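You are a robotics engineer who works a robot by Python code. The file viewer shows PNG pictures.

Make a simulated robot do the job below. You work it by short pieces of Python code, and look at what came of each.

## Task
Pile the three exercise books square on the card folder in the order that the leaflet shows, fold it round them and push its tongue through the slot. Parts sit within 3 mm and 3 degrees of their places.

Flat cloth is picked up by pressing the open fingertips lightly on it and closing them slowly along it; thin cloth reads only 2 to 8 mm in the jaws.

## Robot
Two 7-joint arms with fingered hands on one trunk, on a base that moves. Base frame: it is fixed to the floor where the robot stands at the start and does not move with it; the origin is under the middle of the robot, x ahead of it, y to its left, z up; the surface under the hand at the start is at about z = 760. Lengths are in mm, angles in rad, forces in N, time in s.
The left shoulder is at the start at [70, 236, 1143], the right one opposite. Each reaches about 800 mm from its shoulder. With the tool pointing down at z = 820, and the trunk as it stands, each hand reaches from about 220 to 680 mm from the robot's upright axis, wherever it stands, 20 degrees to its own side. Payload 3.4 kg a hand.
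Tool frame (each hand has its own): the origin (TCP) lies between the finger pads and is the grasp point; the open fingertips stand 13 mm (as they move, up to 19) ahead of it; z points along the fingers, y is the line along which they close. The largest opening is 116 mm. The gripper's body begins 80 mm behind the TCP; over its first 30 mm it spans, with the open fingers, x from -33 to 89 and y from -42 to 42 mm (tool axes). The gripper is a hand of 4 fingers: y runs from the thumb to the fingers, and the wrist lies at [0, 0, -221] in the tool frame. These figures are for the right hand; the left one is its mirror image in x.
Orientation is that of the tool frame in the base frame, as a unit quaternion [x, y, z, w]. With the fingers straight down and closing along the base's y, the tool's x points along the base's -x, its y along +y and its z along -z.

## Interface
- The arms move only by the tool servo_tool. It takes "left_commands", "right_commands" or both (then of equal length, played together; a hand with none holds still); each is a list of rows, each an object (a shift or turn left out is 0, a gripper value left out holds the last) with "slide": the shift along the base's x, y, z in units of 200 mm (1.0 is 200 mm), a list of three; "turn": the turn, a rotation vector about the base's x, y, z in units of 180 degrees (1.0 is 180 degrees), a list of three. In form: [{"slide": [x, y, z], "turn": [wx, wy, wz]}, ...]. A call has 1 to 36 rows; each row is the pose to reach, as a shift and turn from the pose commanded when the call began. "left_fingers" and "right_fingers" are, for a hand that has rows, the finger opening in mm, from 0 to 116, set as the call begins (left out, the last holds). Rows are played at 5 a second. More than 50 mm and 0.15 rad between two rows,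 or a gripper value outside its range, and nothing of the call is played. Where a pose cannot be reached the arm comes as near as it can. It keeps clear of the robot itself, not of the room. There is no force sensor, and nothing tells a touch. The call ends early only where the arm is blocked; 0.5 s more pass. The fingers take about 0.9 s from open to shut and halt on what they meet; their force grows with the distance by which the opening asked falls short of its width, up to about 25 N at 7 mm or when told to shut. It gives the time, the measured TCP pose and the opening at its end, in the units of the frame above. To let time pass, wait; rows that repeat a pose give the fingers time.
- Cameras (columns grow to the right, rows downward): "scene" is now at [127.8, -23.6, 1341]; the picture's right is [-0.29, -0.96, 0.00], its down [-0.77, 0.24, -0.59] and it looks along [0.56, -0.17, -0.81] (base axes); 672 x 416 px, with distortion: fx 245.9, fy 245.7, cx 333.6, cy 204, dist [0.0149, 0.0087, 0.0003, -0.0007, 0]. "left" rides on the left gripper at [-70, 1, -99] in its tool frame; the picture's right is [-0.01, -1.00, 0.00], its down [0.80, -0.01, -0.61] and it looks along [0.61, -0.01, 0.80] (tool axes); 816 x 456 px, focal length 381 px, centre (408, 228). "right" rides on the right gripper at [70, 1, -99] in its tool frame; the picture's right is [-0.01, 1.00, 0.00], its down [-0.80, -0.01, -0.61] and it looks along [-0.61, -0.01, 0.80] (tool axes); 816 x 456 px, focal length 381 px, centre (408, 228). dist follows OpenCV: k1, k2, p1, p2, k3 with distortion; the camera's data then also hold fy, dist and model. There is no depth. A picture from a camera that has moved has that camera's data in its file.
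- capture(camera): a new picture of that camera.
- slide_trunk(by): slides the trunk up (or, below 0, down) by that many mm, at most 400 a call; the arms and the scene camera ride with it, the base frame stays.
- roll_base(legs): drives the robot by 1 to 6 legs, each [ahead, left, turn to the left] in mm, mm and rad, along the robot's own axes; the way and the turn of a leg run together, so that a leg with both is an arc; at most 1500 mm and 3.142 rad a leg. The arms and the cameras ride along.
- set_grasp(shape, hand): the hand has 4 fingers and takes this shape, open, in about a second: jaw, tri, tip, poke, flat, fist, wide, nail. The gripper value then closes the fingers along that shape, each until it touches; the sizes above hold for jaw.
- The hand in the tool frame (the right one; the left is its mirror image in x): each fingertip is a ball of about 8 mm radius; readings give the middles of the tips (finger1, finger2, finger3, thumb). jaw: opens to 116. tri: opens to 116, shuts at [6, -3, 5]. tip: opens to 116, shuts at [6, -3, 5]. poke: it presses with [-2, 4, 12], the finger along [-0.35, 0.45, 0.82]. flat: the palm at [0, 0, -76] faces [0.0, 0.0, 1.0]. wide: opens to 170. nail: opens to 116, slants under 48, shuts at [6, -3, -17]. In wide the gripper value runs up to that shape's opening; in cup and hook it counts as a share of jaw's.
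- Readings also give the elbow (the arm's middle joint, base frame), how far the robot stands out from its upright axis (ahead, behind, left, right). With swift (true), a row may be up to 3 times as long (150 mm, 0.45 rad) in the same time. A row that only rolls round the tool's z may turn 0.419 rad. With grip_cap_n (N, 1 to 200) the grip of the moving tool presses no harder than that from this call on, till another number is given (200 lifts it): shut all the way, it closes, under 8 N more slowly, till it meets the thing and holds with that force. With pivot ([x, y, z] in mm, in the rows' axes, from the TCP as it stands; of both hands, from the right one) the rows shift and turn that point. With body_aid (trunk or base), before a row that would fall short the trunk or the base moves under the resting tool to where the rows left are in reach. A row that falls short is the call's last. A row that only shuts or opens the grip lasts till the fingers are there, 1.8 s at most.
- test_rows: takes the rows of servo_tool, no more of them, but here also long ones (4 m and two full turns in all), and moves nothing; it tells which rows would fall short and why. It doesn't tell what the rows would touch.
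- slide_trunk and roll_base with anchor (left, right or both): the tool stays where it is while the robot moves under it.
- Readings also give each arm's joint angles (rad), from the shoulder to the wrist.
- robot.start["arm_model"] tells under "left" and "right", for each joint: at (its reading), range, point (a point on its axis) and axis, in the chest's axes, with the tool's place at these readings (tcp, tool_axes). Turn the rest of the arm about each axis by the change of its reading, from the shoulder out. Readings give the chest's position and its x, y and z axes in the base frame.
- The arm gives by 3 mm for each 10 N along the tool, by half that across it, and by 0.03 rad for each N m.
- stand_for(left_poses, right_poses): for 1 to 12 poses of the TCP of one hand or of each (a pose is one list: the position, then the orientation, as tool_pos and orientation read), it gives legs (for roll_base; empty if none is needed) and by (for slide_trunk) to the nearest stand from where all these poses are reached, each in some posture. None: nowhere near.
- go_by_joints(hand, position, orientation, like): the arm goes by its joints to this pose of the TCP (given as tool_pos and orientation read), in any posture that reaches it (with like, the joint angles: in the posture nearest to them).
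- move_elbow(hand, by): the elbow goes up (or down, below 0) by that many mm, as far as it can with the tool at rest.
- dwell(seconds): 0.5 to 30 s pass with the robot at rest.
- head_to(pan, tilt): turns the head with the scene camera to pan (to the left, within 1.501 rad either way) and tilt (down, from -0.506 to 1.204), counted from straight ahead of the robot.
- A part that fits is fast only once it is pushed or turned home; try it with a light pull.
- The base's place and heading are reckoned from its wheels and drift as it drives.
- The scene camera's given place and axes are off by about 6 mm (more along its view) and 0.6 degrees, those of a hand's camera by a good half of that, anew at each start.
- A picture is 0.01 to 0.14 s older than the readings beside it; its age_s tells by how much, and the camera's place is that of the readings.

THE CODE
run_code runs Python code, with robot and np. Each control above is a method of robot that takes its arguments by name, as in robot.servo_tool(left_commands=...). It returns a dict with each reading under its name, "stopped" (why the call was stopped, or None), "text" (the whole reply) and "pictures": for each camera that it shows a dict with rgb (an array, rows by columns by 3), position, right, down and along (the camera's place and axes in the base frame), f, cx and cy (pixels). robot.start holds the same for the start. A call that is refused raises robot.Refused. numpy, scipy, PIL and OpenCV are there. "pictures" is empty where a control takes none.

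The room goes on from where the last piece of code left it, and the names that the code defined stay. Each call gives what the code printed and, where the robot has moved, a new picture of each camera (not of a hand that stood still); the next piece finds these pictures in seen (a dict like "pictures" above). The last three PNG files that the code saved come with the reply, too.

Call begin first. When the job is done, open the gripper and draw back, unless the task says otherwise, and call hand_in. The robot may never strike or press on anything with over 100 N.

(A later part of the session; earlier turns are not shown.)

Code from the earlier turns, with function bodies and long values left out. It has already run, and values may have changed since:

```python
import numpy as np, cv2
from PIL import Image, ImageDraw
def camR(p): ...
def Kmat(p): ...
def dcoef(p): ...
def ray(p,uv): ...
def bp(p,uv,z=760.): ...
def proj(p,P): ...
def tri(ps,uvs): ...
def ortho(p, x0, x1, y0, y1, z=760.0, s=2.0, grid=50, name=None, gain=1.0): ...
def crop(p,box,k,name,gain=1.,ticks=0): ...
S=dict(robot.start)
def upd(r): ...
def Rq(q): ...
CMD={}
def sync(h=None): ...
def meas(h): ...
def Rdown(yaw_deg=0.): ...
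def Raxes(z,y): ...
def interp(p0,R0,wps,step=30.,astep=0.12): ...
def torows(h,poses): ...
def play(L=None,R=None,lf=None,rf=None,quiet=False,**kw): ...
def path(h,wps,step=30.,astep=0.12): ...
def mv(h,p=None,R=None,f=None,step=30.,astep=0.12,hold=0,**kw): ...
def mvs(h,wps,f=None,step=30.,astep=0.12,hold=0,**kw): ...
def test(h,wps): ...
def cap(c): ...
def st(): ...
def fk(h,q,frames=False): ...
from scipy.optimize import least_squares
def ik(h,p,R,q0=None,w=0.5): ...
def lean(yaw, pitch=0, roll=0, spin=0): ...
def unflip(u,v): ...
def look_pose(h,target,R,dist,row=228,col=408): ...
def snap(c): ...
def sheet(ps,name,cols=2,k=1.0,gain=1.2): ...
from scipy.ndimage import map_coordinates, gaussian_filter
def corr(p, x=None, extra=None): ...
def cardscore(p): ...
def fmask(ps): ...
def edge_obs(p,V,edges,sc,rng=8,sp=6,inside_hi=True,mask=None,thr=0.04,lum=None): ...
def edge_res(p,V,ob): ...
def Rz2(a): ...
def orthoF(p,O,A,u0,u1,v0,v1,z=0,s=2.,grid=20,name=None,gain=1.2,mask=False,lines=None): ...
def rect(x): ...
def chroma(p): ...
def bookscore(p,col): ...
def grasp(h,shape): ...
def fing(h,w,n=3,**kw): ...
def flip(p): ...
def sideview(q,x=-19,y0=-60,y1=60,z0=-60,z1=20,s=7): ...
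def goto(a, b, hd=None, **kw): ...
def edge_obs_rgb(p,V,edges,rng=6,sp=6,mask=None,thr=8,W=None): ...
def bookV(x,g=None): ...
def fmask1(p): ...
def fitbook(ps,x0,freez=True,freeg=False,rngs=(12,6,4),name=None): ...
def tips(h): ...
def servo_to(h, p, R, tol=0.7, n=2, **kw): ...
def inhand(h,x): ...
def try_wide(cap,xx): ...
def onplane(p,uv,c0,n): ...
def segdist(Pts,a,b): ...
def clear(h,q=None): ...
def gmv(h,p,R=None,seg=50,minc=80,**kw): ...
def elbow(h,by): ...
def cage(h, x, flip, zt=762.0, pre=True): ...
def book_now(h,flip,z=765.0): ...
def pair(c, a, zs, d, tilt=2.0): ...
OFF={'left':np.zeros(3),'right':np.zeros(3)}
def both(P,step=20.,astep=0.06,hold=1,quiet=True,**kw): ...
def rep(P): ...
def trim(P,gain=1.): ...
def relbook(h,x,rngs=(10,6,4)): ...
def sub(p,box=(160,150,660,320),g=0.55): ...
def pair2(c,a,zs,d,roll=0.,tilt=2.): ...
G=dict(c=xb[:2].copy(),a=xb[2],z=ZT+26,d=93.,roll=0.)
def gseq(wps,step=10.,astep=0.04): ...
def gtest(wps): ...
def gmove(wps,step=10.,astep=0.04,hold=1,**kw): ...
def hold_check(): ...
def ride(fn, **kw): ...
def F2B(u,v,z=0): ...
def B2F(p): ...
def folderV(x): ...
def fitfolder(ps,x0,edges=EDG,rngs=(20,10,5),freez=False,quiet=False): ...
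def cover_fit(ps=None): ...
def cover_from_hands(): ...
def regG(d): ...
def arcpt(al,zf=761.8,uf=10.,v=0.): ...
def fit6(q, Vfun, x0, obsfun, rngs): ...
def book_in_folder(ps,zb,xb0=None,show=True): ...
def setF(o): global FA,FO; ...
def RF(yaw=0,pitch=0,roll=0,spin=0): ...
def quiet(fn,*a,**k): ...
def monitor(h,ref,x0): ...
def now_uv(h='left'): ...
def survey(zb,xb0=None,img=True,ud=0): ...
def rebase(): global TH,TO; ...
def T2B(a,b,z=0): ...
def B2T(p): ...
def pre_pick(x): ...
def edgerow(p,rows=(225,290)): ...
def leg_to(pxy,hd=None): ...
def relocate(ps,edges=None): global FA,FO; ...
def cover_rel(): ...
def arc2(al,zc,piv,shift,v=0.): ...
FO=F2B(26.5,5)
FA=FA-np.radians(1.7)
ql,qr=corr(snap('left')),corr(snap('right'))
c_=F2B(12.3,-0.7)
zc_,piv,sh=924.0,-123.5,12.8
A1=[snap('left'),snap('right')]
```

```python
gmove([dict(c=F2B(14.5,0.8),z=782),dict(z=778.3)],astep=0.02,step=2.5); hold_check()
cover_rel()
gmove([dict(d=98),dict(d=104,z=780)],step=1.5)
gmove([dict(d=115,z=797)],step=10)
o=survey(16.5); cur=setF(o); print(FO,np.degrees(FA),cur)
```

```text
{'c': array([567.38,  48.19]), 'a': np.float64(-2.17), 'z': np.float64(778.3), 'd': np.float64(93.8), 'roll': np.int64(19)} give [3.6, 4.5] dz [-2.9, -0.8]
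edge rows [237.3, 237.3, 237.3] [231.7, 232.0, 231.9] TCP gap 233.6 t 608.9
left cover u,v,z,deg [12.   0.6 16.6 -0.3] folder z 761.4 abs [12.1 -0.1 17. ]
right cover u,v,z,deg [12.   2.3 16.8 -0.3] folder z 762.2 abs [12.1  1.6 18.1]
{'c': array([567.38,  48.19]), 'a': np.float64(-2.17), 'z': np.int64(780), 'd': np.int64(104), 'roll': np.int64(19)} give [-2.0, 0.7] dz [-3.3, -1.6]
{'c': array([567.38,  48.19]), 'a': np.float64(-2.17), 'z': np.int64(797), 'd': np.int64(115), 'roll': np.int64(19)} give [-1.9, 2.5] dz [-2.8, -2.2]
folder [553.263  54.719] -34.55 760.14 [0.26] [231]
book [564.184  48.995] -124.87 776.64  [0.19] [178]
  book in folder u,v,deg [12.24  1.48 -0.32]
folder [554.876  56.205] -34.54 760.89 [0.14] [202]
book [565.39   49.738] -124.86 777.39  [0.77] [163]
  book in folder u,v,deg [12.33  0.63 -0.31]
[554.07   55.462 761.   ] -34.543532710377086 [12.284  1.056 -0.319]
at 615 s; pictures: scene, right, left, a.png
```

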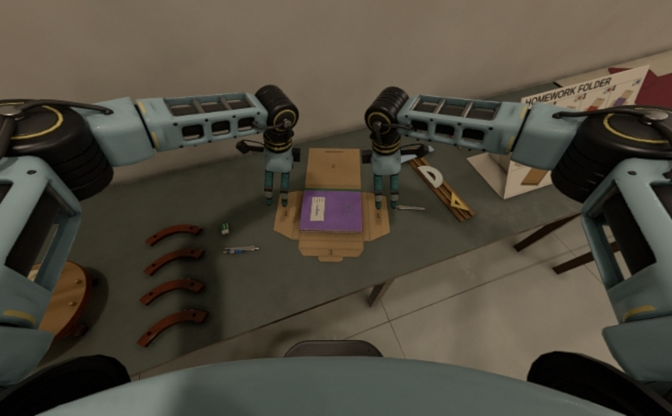

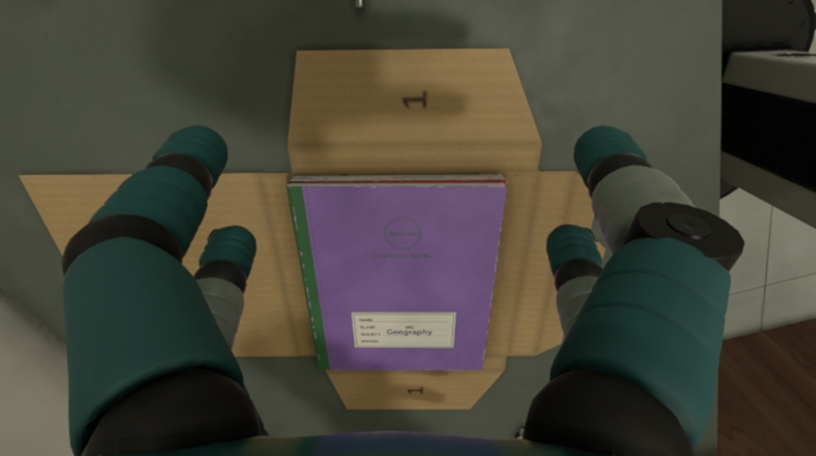

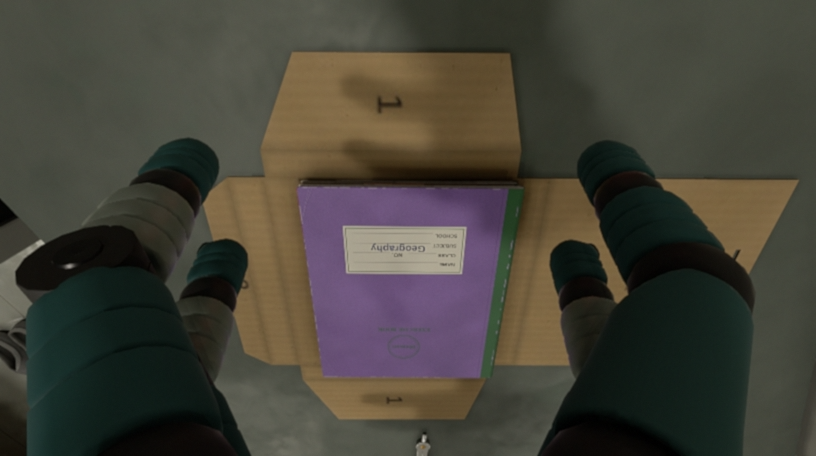

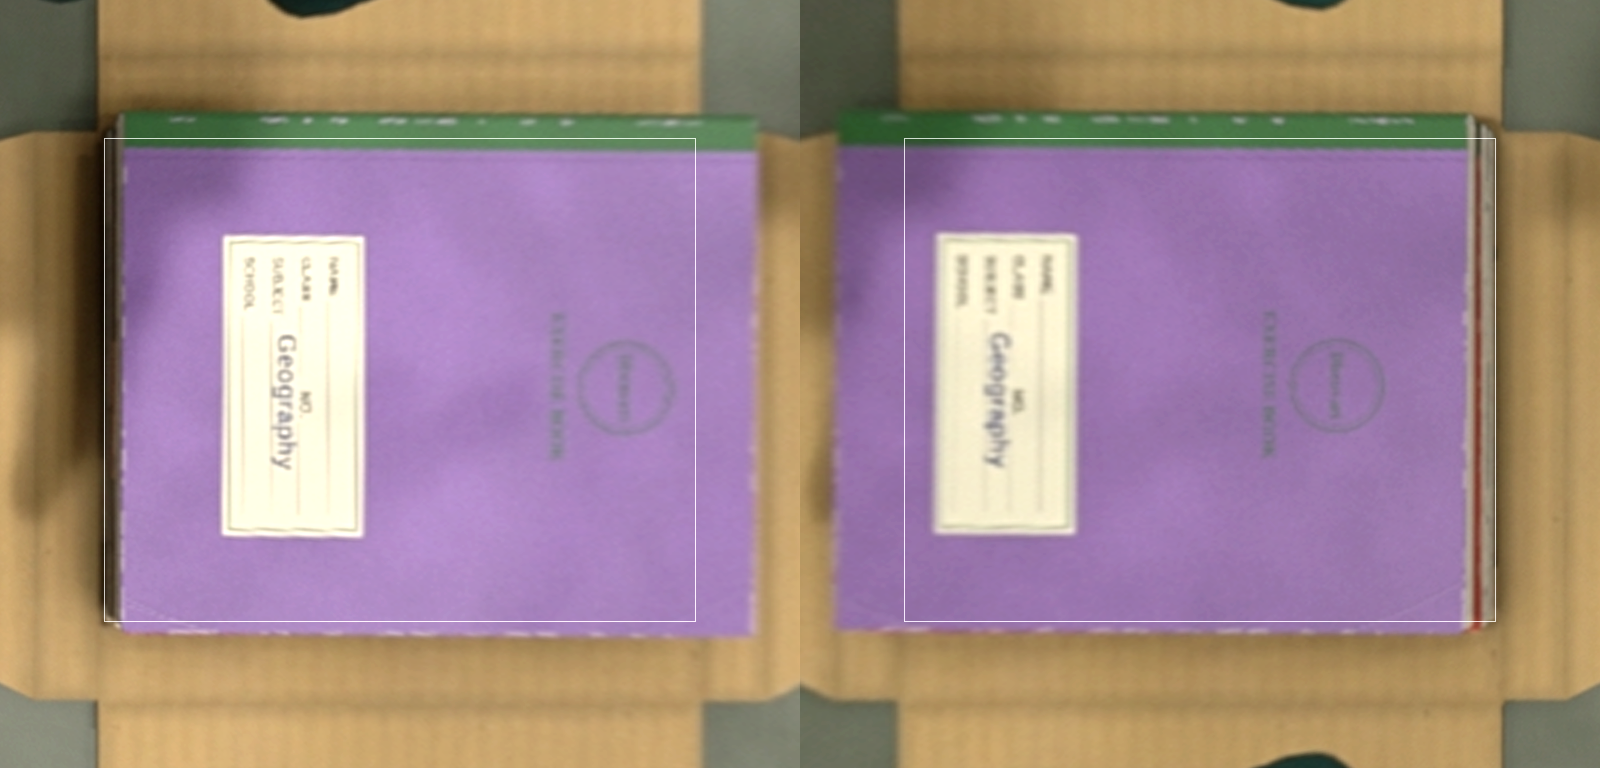

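```python
def at(pF,R,tp): return (F2B(*pF)-R.apply(tp),R)
def tipsF(h): return np.array([B2F(t) for t in tips(h)])
sync()
ride(robot.roll_base,legs=[[30,0,0]]); sync()
o=survey(16.5,img=False); cur=setF(o); print(B2F([*S['robot x, y, heading'][:2],0]))
grasp('right','nail')
RN=RF(0,0,11,180)
NT=np.array([0,25.3,-6.1])
mv('left',F2B(12,55,60),RF(90),f=80,step=30,grip_cap_n=200)
mvs('right',[(F2B(-27,-190,120),RF(135)),at((-27,-184,40),RN,NT)],f=40,step=30,astep=0.14,hold=2,grip_cap_n=200)
print(S['right_fingertips']); print(tipsF('right'))
mv('left',F2B(12,55,33),None,step=12,quiet=True); mv('left',F2B(12,55,27.5),None,step=3,hold=1); print(tipsF('left'))
mv('right',*at((-27,-184,6),RN,NT),step=12,hold=1)
```

```text
base [144.   317.2   -0.57] [ 63.933 329.973   0.   ] chest 1218.1 meas-cmd [array([-0.5,  4. ,  2. ]), array([-1.8,  0.9,  1.7])]
folder [553.125  54.883] -34.55 761.06 [0.15] [235]
book [564.035  49.241] -124.83 777.56  [0.21] [178]
  book in folder u,v,deg [12.19  1.54 -0.28]
folder [555.13   55.082] -34.55 759.92 [0.08] [207]
book [565.639  48.723] -124.88 776.42  [0.72] [163]
  book in folder u,v,deg [12.26  0.72 -0.33]
[-486.561  -16.532 -761.   ]
nail 116.0 [[19.0, 66.1, 4.4], [-18.9, 66.8, 4.3], [-19.4, -65.3, 5.7], [19.8, -66.4, 5.1]] [487.5, -62.1, 909.9]
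left at [595.4  89.9 819.3] err [ 0.2 -3.6 -1.7] rot err [0.  0.2 0.1] w 79.6 t 621.0
right at [444.8 -58.8 799.5] err [ 2.5  1.  -0.3] rot err [0.1 0.1 0.1] w 38.9 t 623.9
[[18.6, 25.9, -15.7], [-19.4, 26.2, -15.6], [-18.5, -25.3, -15.7], [18.6, -26.0, -15.9]]
[[  -6.841 -184.104   48.916]
 [ -44.84  -184.444   48.871]
 [ -43.997 -133.908   58.793]
 [  -6.898 -133.196   59.014]]
left at [594.2  92.  791.9] err [-1.  -1.5  3.4] rot err [-0.1  0.1 -0. ] w 78.5 t 626.0
[[-35.888  72.418  26.011]
 [-35.297  33.918  25.978]
 [ 59.704  33.697  27.09 ]
 [ 59.613  71.996  26.622]]
right at [443.2 -59.1 766.8] err [0.9 0.7 1. ] rot err [-0.   0.1 -0.1] w 38.9 t 627.4
at 627 s; pictures: scene, right, left
```

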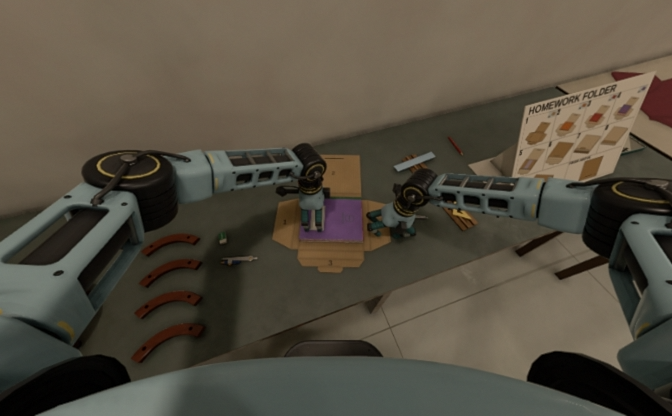

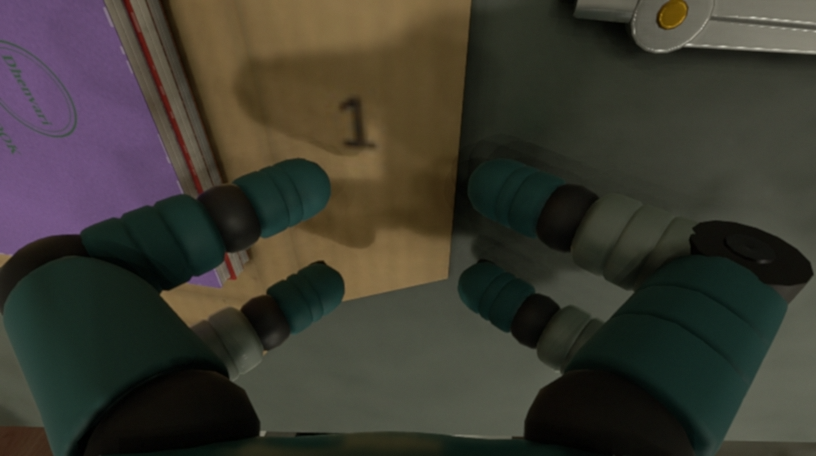

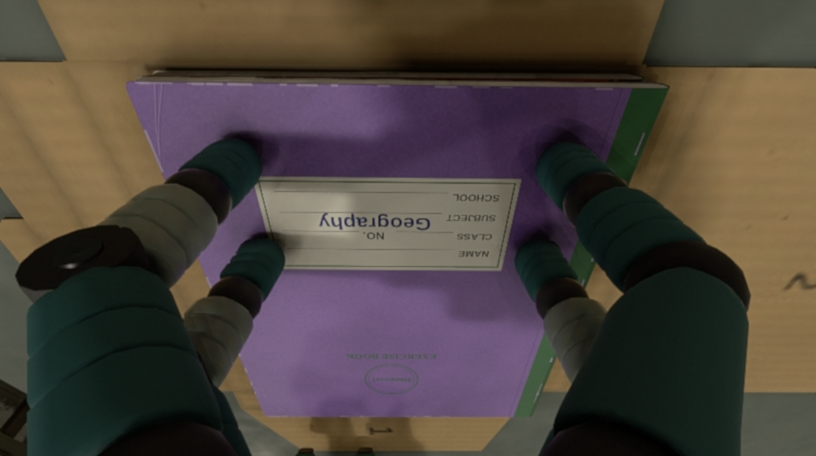

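```python
def nailz(h,tp,R): 
    p,Rm=meas(h); return B2F(p+Rm.apply(tp))
for z in (1,-1.5,-3):
    mv('right',*at((-27,-183,z),RN,NT),step=2,hold=1,quiet=True); print(z,nailz('right',NT,RN),S['right_fingertips'][:2])
K=[snap('right')]
for v in (-177,-173):
    mv('right',*at((-27,v,-3),RN,NT),step=2,hold=1,quiet=True); print(v,nailz('right',NT,RN),S['right_fingertips'][:2]); K.append(snap('right'))
mv('right',*at((-27,-171,2),RN,NT),step=1.5,hold=1,quiet=True); print(nailz('right',NT,RN),S['right_fingertips'][:2]); K.append(snap('right'))
sheet([sub(p,(330,60,630,360),0.6) for p in K],'a.png',k=2.2,gain=1.0)
```

```text
1 [ -27.703 -182.107    0.792] [[18.6, 25.9, -15.7], [-19.4, 26.2, -15.6]]
-1.5 [ -27.335 -182.464   -3.858] [[18.6, 25.9, -15.7], [-19.4, 26.2, -15.6]]
-3 [ -27.337 -182.462   -3.908] [[18.6, 25.9, -15.7], [-19.4, 26.2, -15.6]]
-177 [ -26.568 -177.564   -1.405] [[18.6, 25.9, -15.7], [-19.4, 26.2, -15.6]]
-173 [ -26.519 -173.402    0.095] [[19.3, 27.0, -14.7], [-18.5, 27.3, -14.9]]
[ -25.297 -172.554    0.141] [[19.3, 27.0, -14.7], [-18.5, 27.3, -14.9]]
at 633 s; pictures: scene, right, left, a.png
```

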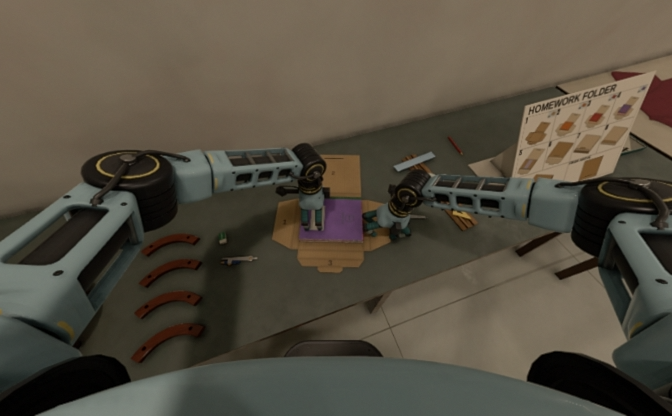

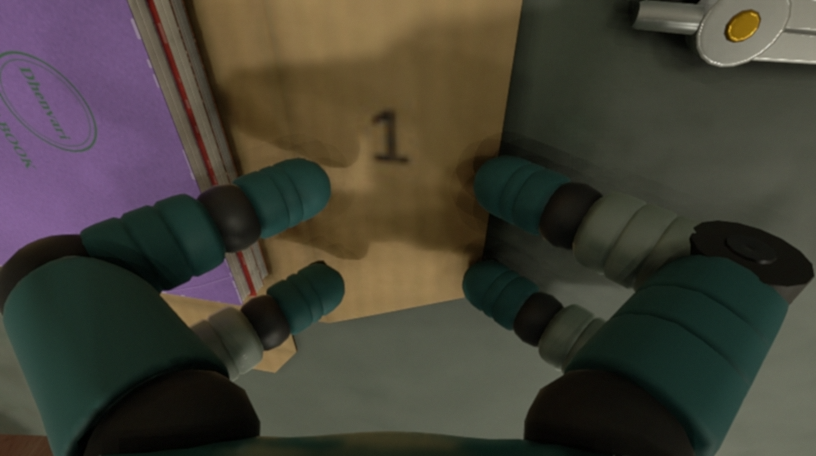

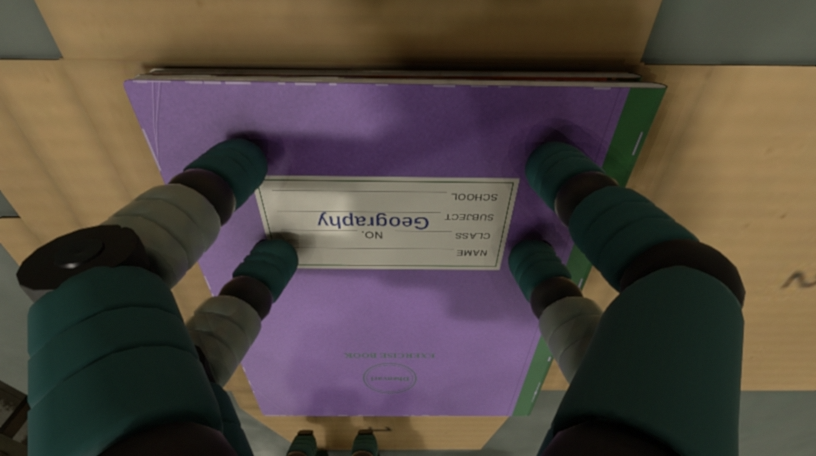

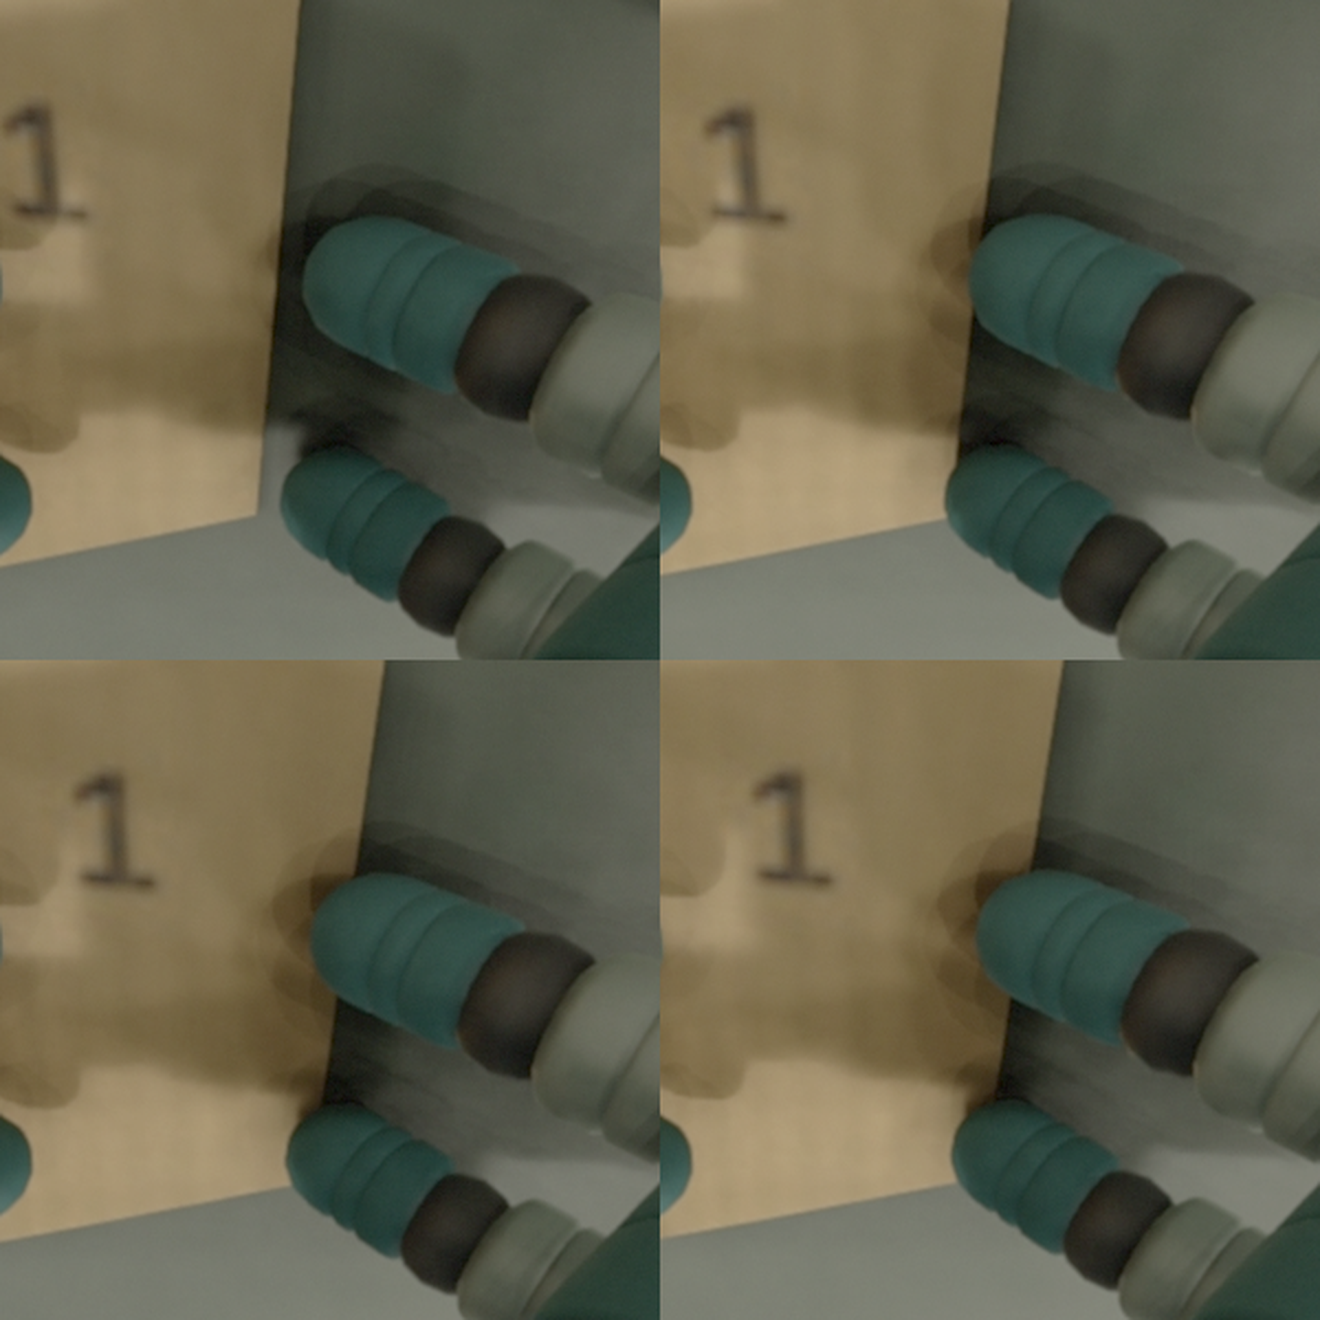

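```python
mv('right',*at((-27,-170.5,8),RN,NT),step=2,hold=2,quiet=True); print(nailz('right',NT,RN),S['right_fingertips'][:2],S['chest position']); K.append(snap('right'))
sheet([sub(p,(0,0,816,400),0.6) for p in K[1:]],'a.png',k=1,gain=1.0)
print(tipsF('left'),S['left_gripper_width'])
```

```text
[ -27.09  -172.302    6.558] [[19.4, 25.7, -15.8], [-18.3, 26.4, -15.8]] [143.0, 314.8, 1221.7]
[[-33.169  70.801  25.601]
 [-30.513  32.506  27.041]
 [ 58.689  33.24   25.298]
 [ 58.133  69.24   25.764]] 75.6
at 634 s; pictures: scene, right, a.png
```

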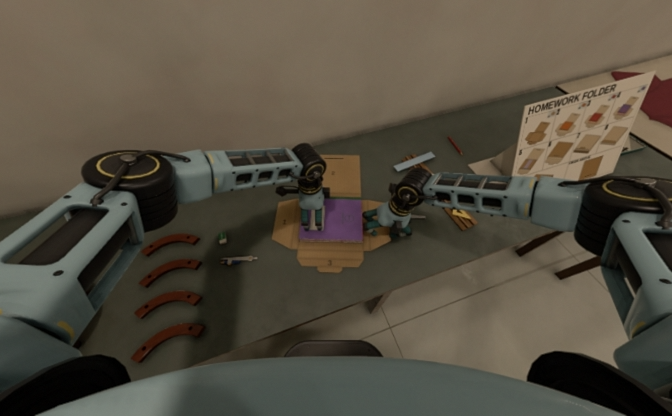

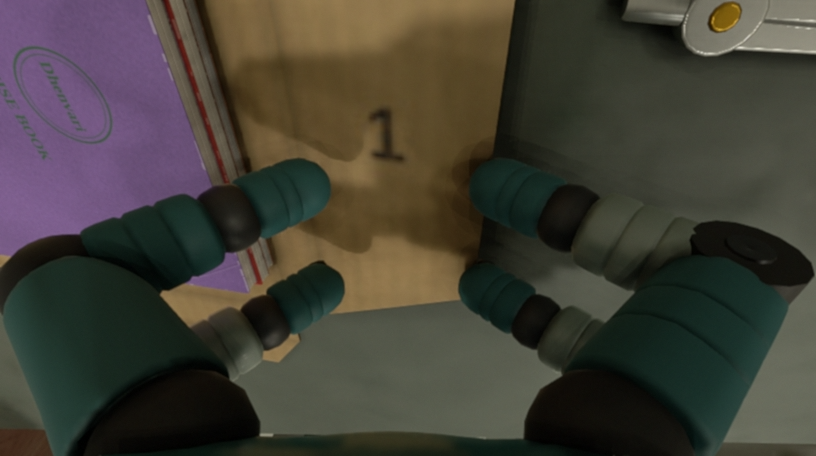

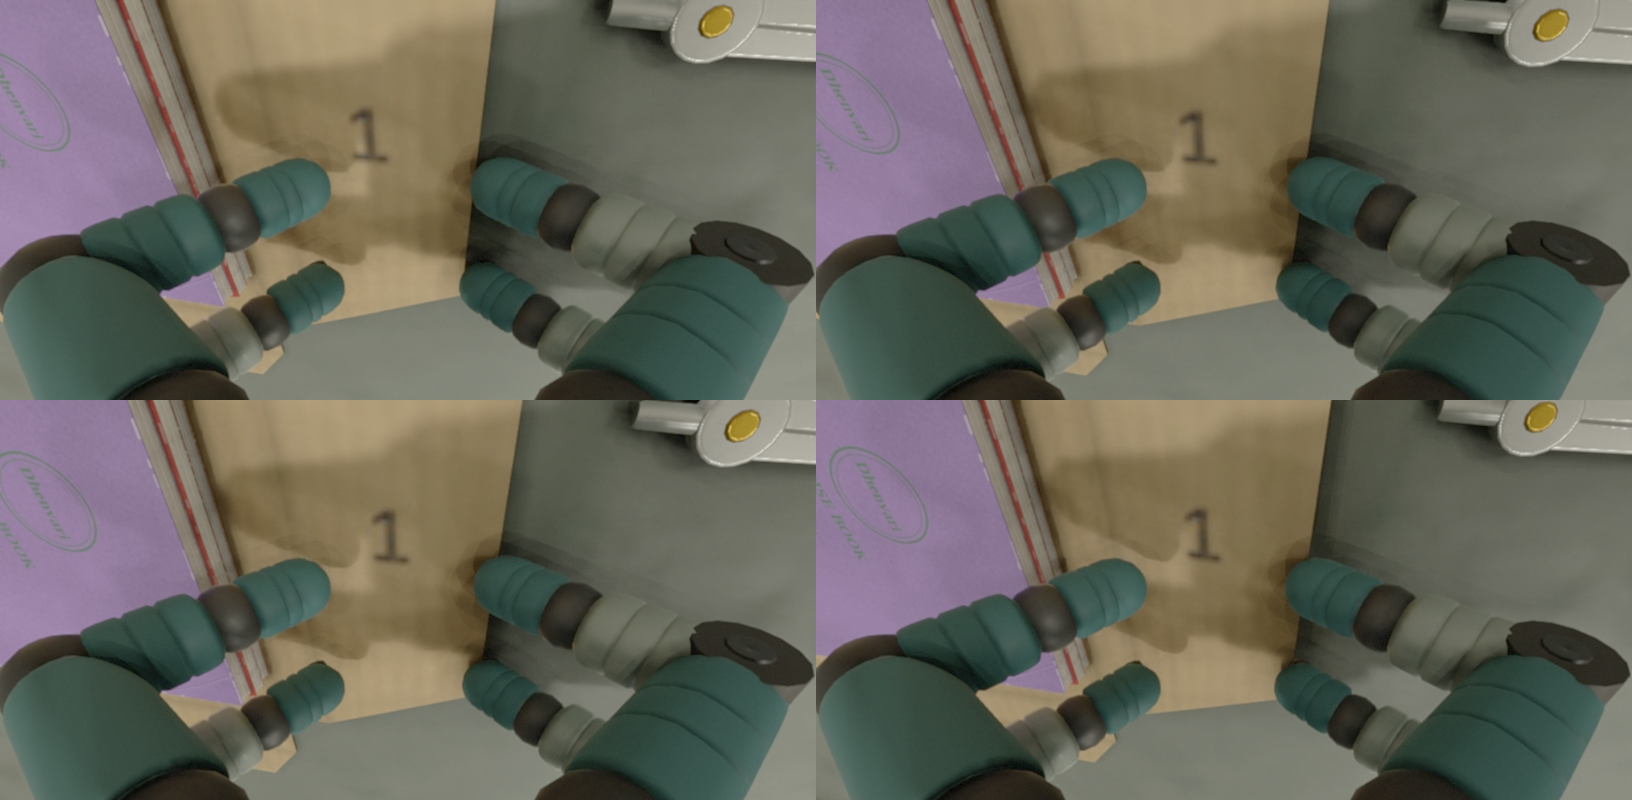

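```python
mv('left',CMD['left'][0]+[0,0,1.2],None,hold=0,quiet=True)
def arcR(b,R=77.5): b=np.radians(b); return (-27,-94.2-R*np.cos(b),R*np.sin(b))
K=[]
mvs('right',[at(arcR(b),RN,NT) for b in (10,15,20)],step=4,hold=1); K+=[snap('right'),snap('left')]
mvs('right',[at(arcR(b),RN,NT) for b in (25,30,35,40)],step=4,hold=1); K+=[snap('right'),snap('left')]
sheet(K,'a.png')
```

```text
right at [452.4 -47.  783.7] err [ 0.5 -1.1 -2.6] rot err [-0.1  0.2 -0.2] w 38.9 t 636.6
right at [460.6 -34.5 808.1] err [ 1.1  0.3 -1.6] rot err [-0.   0.1 -0.1] w 39.2 t 638.6
at 639 s; pictures: scene, right, a.png
```

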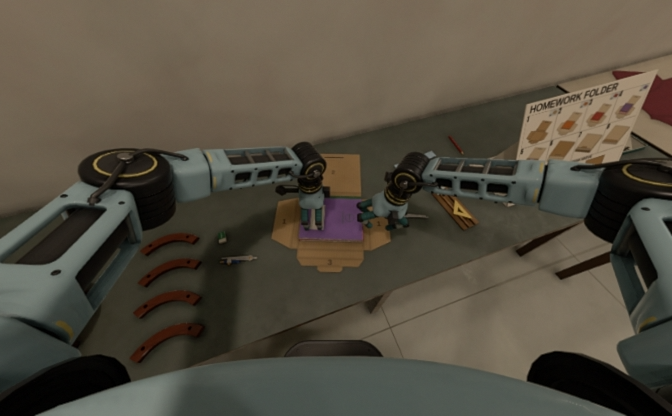

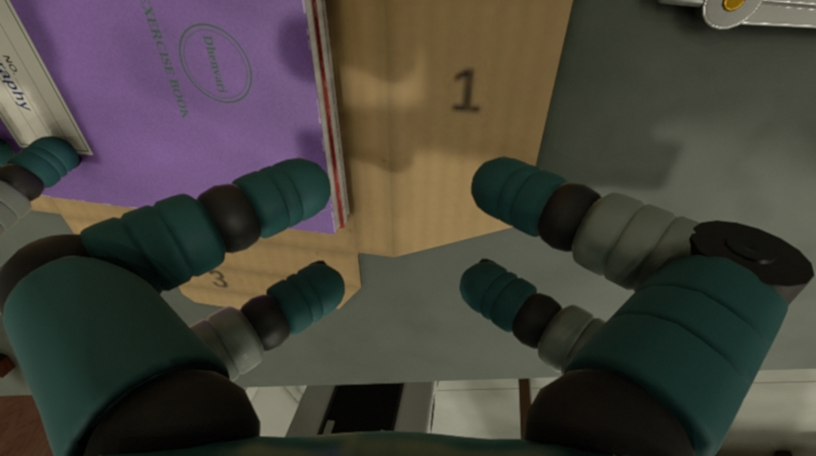

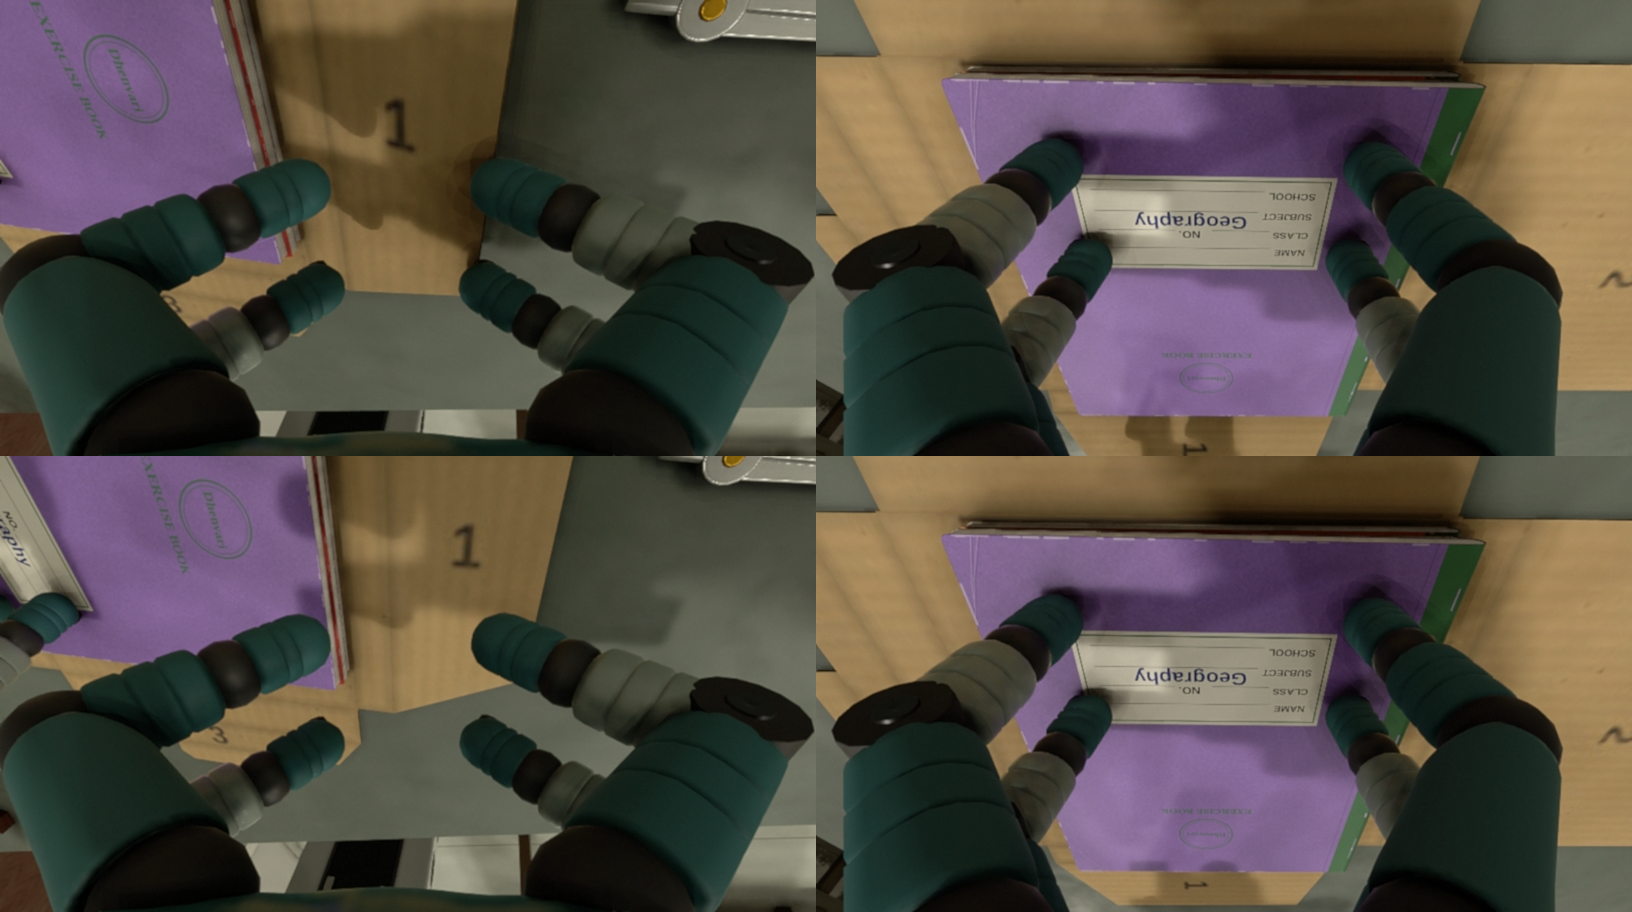

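```python
def chain(h0,lens,angs):
    # returns (s,z) of successive creases; s measured outward from the base middle
    pts=[(h0,0.)]; a=0
    for L,t in zip(lens,angs):
        a+=np.radians(t); pts.append((pts[-1][0]+L*np.cos(a),pts[-1][1]+L*np.sin(a)))
    return pts
def sideV(sg,a):
    c=chain(94.2,(20.5,60.1),a)
    return np.array([(88.6,sg*c[0][0],0),(88.6,sg*c[1][0],c[1][1]),(72.8,sg*c[2][0],c[2][1]),(-58.6,sg*c[2][0],c[2][1]),(-88.6,sg*c[1][0],c[1][1]),(-88.6,sg*c[0][0],0)])
def lidV(a):
    c=chain(88.6,(24,177.1),a)
    return np.array([(c[0][0],94.3,0),(c[1][0],94.3,c[1][1]),(c[2][0],94.3,c[2][1]),(c[2][0],-94.3,c[2][1]),(c[1][0],-94.3,c[1][1]),(c[0][0],-94.3,0)])
def frontV(a):
    c=chain(88.6,(26.9,22.15,9.25,6.9),list(a)+[0])
    hw=[(0,94.2),(1,94.2),(2,78.2),(2,34.5),(3,34.4),(4,27.4)]
    return np.array([(-c[i][0],w,c[i][1]) for i,w in hw]+[(-c[i][0],-w,c[i][1]) for i,w in hw[::-1]])
def FW(Pf): return np.array(Pf)@Rz2(FA).T+FO
def overlay(p,polys,name=None,k=1.0,gain=1.3):
    I=Image.fromarray(np.clip(p['rgb']*float(gain),0,255).astype(np.uint8)); I=I.resize((int(I.width*k),int(I.height*k)),Image.BICUBIC); d=ImageDraw.Draw(I)
    for P_ in polys:
        P_=np.array(P_,float); Q=np.concatenate([np.linspace(a,b,12) for a,b in zip(P_[:-1],P_[1:])])
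        uv=(proj(p,FW(Q))+.5)*k
        for a,b in zip(uv[:-1],uv[1:]):
            if a[0]>-3000 and b[0]>-3000: d.line([tuple(a),tuple(b)],fill=(0,255,255))
    if name: I.save(name)
    return {'rgb':np.array(I)}
def fitflap(ps,Vf,a0,rngs=(25,10,5)):
    a=np.array(a0,float); n=len(Vf(a)); E=[(i,i+1) for i in range(n-1)]
    sc=[gaussian_filter(cardscore(p),0.7) for p in ps]; ms=[fmask1(p) for p in ps]
    for rng in rngs:
        ob=[edge_obs(p,FW(Vf(a)),E,s_,rng=rng,mask=m,lum=p['rgb'][...,0].astype(float),sp=5) for p,s_,m in zip(ps,sc,ms)]
        a=least_squares(lambda y:np.r_[np.concatenate([edge_res(p,FW(Vf(y)),o) for p,o in zip(ps,ob)]),(y-a0)*0.02],a,loss='soft_l1',f_scale=1).x
    print('angles',a.round(1),[round(float(np.median(np.abs(edge_res(p,FW(Vf(a)),o)))),2) if len(o) else None for p,o in zip(ps,ob)],[len(o) for o in ob],'edge',Vf(a)[2].round(1))
    return a
qr,ql,qs=corr(snap('right')),corr(snap('left')),corr(snap('scene'))
a=fitflap([qr,ql],lambda a:sideV(-1,a),[5,0])
sheet([overlay(q,[sideV(-1,a),sideV(-1,(0,0))]) for q in (qr,ql)],'a.png',gain=1.)
```

```text
angles [ 18.9 -25.1] [0.64, 0.69] [50, 53] edge [  72.8 -173.3    0.1]
at 639 s; pictures: a.png
```

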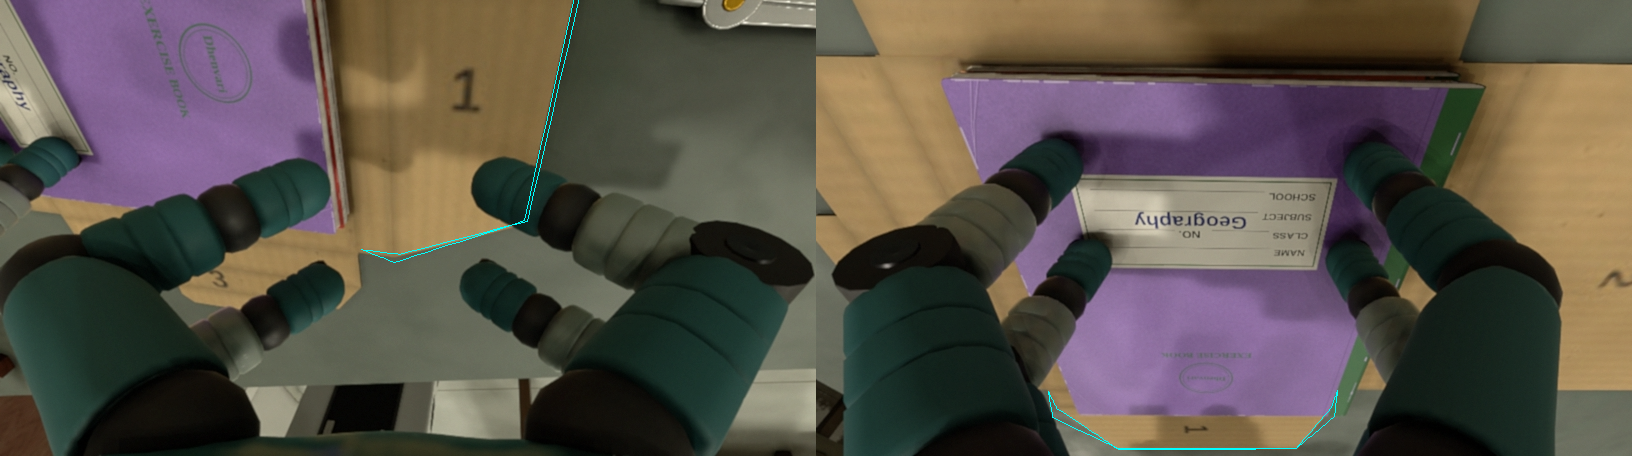

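```python
def RNt(t): return RF(0,0,t,180)
def arcO(g,R,u=-27,sg=-1): g=np.radians(g); return (u,sg*(114.7+R*np.cos(g)),R*np.sin(g))
mvs('right',[at((-27,-184,25),RN,NT),at((-27,-183,3),RN,NT)],step=12,quiet=True)
mvs('right',[at((-27,-182,-2.5),RN,NT),at((-27,-171.5,-2.5),RN,NT)],step=2,hold=1,quiet=True)
K=[]
mvs('right',[at(arcO(g,R),RNt(t),NT) for g,R,t in [(5,56.5,11),(12,55.5,14),(20,54.5,19),(28,53,25)]],step=3,astep=0.04,hold=1); K+=[corr(snap('right')),corr(snap('left'))]
mvs('right',[at(arcO(g,R),RNt(t),NT) for g,R,t in [(36,50.5,30),(44,47,33),(52,43,33)]],step=3,astep=0.04,hold=1); K+=[corr(snap('right')),corr(snap('left'))]
sheet(K,'a.png')
```

```text
right at [452.9 -44.6 790.1] err [-1.9 -2.9 -0.9] rot err [-0.1  0.3 -0.5] w 38.5 t 645.8
right at [464.  -29.9 803.9] err [-1.7 -4.1  0.4] rot err [-0.1  0.3 -0.3] w 39.1 t 648.0
at 648 s; pictures: scene, right, a.png
```

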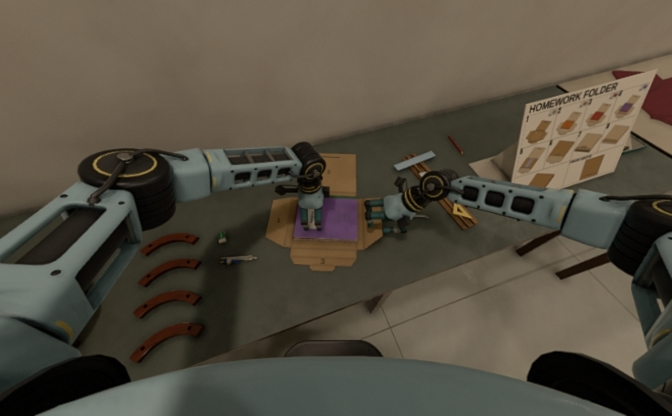

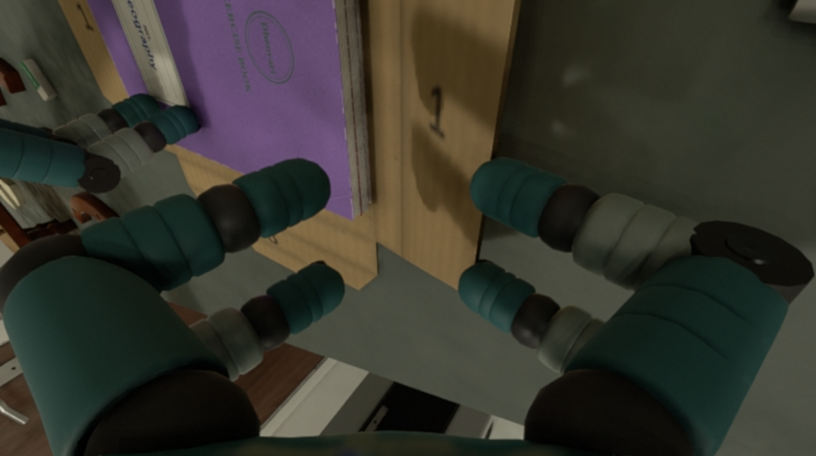

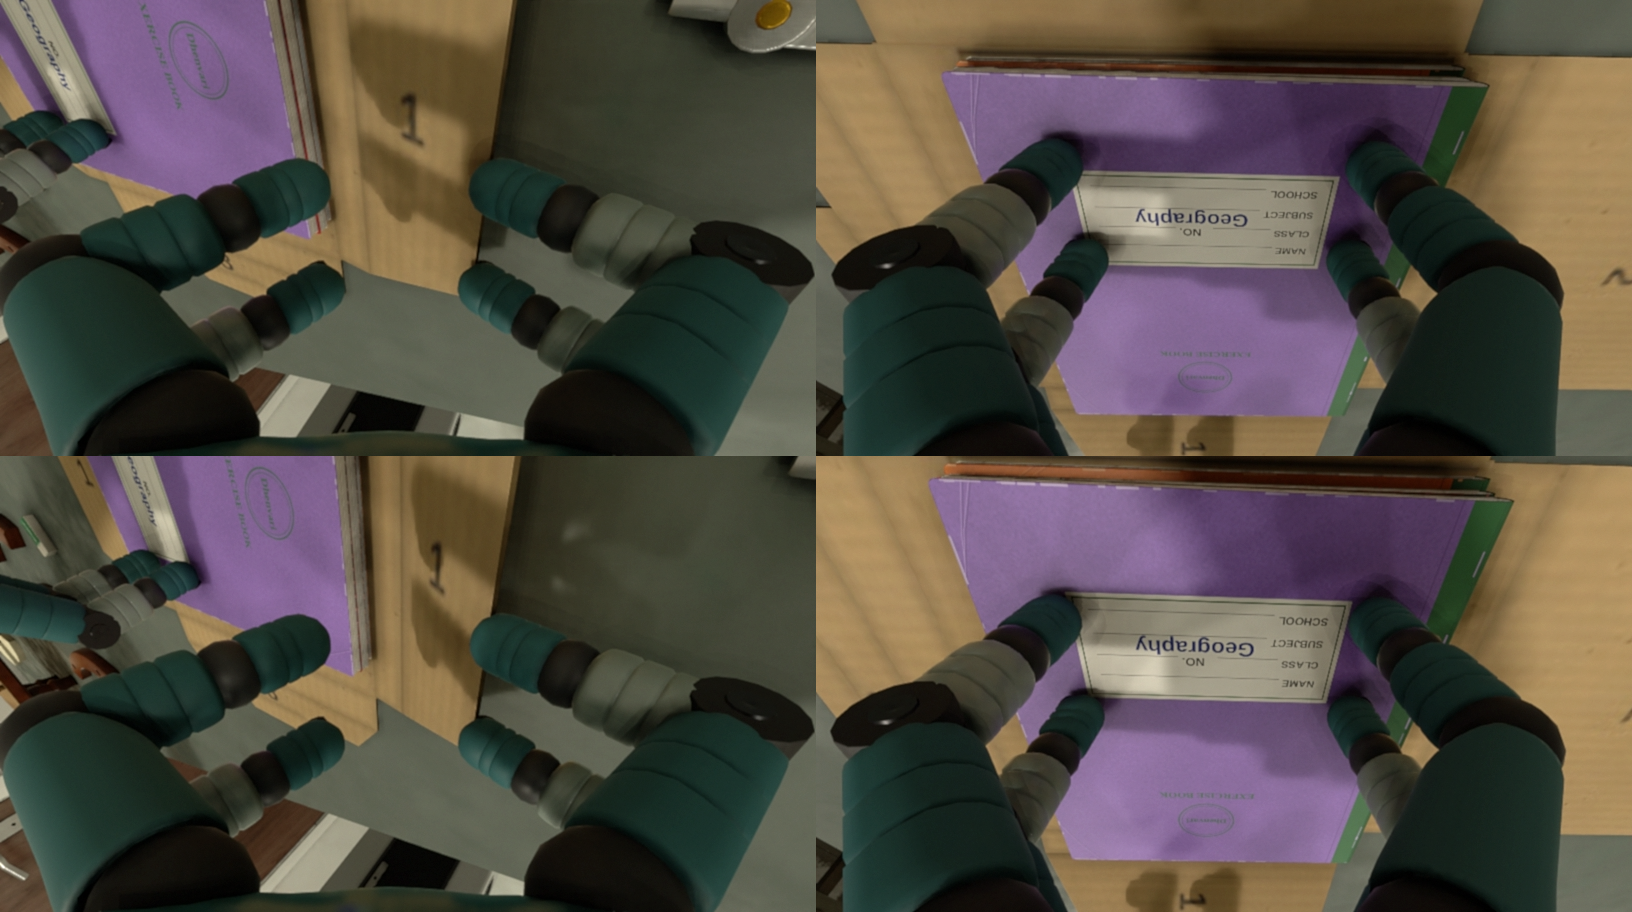

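```python
import inspect
ps0=[corr(snap(c)) for c in ('scene','left','right')]
sheet(ps0[1:],'a.png',cols=2,gain=1.2)
Image.fromarray(ps0[0]['rgb']).resize((1344,832),Image.LANCZOS).save('b.png')
print(S['right_fingertips'],S['left_fingertips'])
tipsF('right');tipsF('left')
print(list(globals().keys())[-120:])
```

```text
[[19.0, 26.8, -16.5], [-19.1, 25.7, -16.4], [-18.5, -25.3, -15.7], [18.6, -26.0, -15.9]] [[-19.2, 47.1, 3.8], [18.8, 47.5, 4.4], [18.9, -47.1, 5.0], [-17.6, -48.0, 5.2]]
['segdist', 'clear', 'tgt', 'gmv', 'elbow', 'Rp', 'xp2', 'xp3', 'q2', 'q3', 'xp4', 'xp5', 'cage', 'xo3', 'res', 'book_now', 'zc', 'x', 'ql', 'qr', 'xb', 'pair', 'OFF', 'both', 'rep', 'trim', 'ZT', 'Pp', 'relbook', 'h', 'dz', 'A0', 'A1', 'A2', 'sub', 'A3', 'pair2', 'G', 'gseq', 'gtest', 'gmove', 'A4', 'A5', 'A6', 'A7', 'edgerow', 'hold_check', 'ride', 'F2B', 'B2F', 'half', 'VM', 'folderV', 'fitfolder', 'FO0', 'FA0', 'sv', 'Vw', 'ob', 'qs', 'EF', 'xf', 'cover_fit', 'cover_from_hands', 'dG', 'regG', 'arcpt', 'fit6', 'xf_', 'xb_', 'book_in_folder', 'o', 'ims', 'setF', 'cur', 'RF', 'x2', 'io', 'contextlib', 'quiet', 'mon0', 'monitor', 'm0', 'now_uv', 'TGT', 'survey', 'rebase', 'TO', 'THd', 'pre_pick', 'sp', 'leg_to', 'STN', 'relocate', 'cover_rel', 'arc2', 'zc_', 'piv', 'sh', 'ok', 'e_', 'at', 'tipsF', 'RN', 'NT', 'nailz', 'z', 'K', 'arcR', 'chain', 'sideV', 'lidV', 'frontV', 'FW', 'overlay', 'fitflap', 'RNt', 'arcO', 'inspect', 'ps0']
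at 648 s; pictures: a.png, b.png
```

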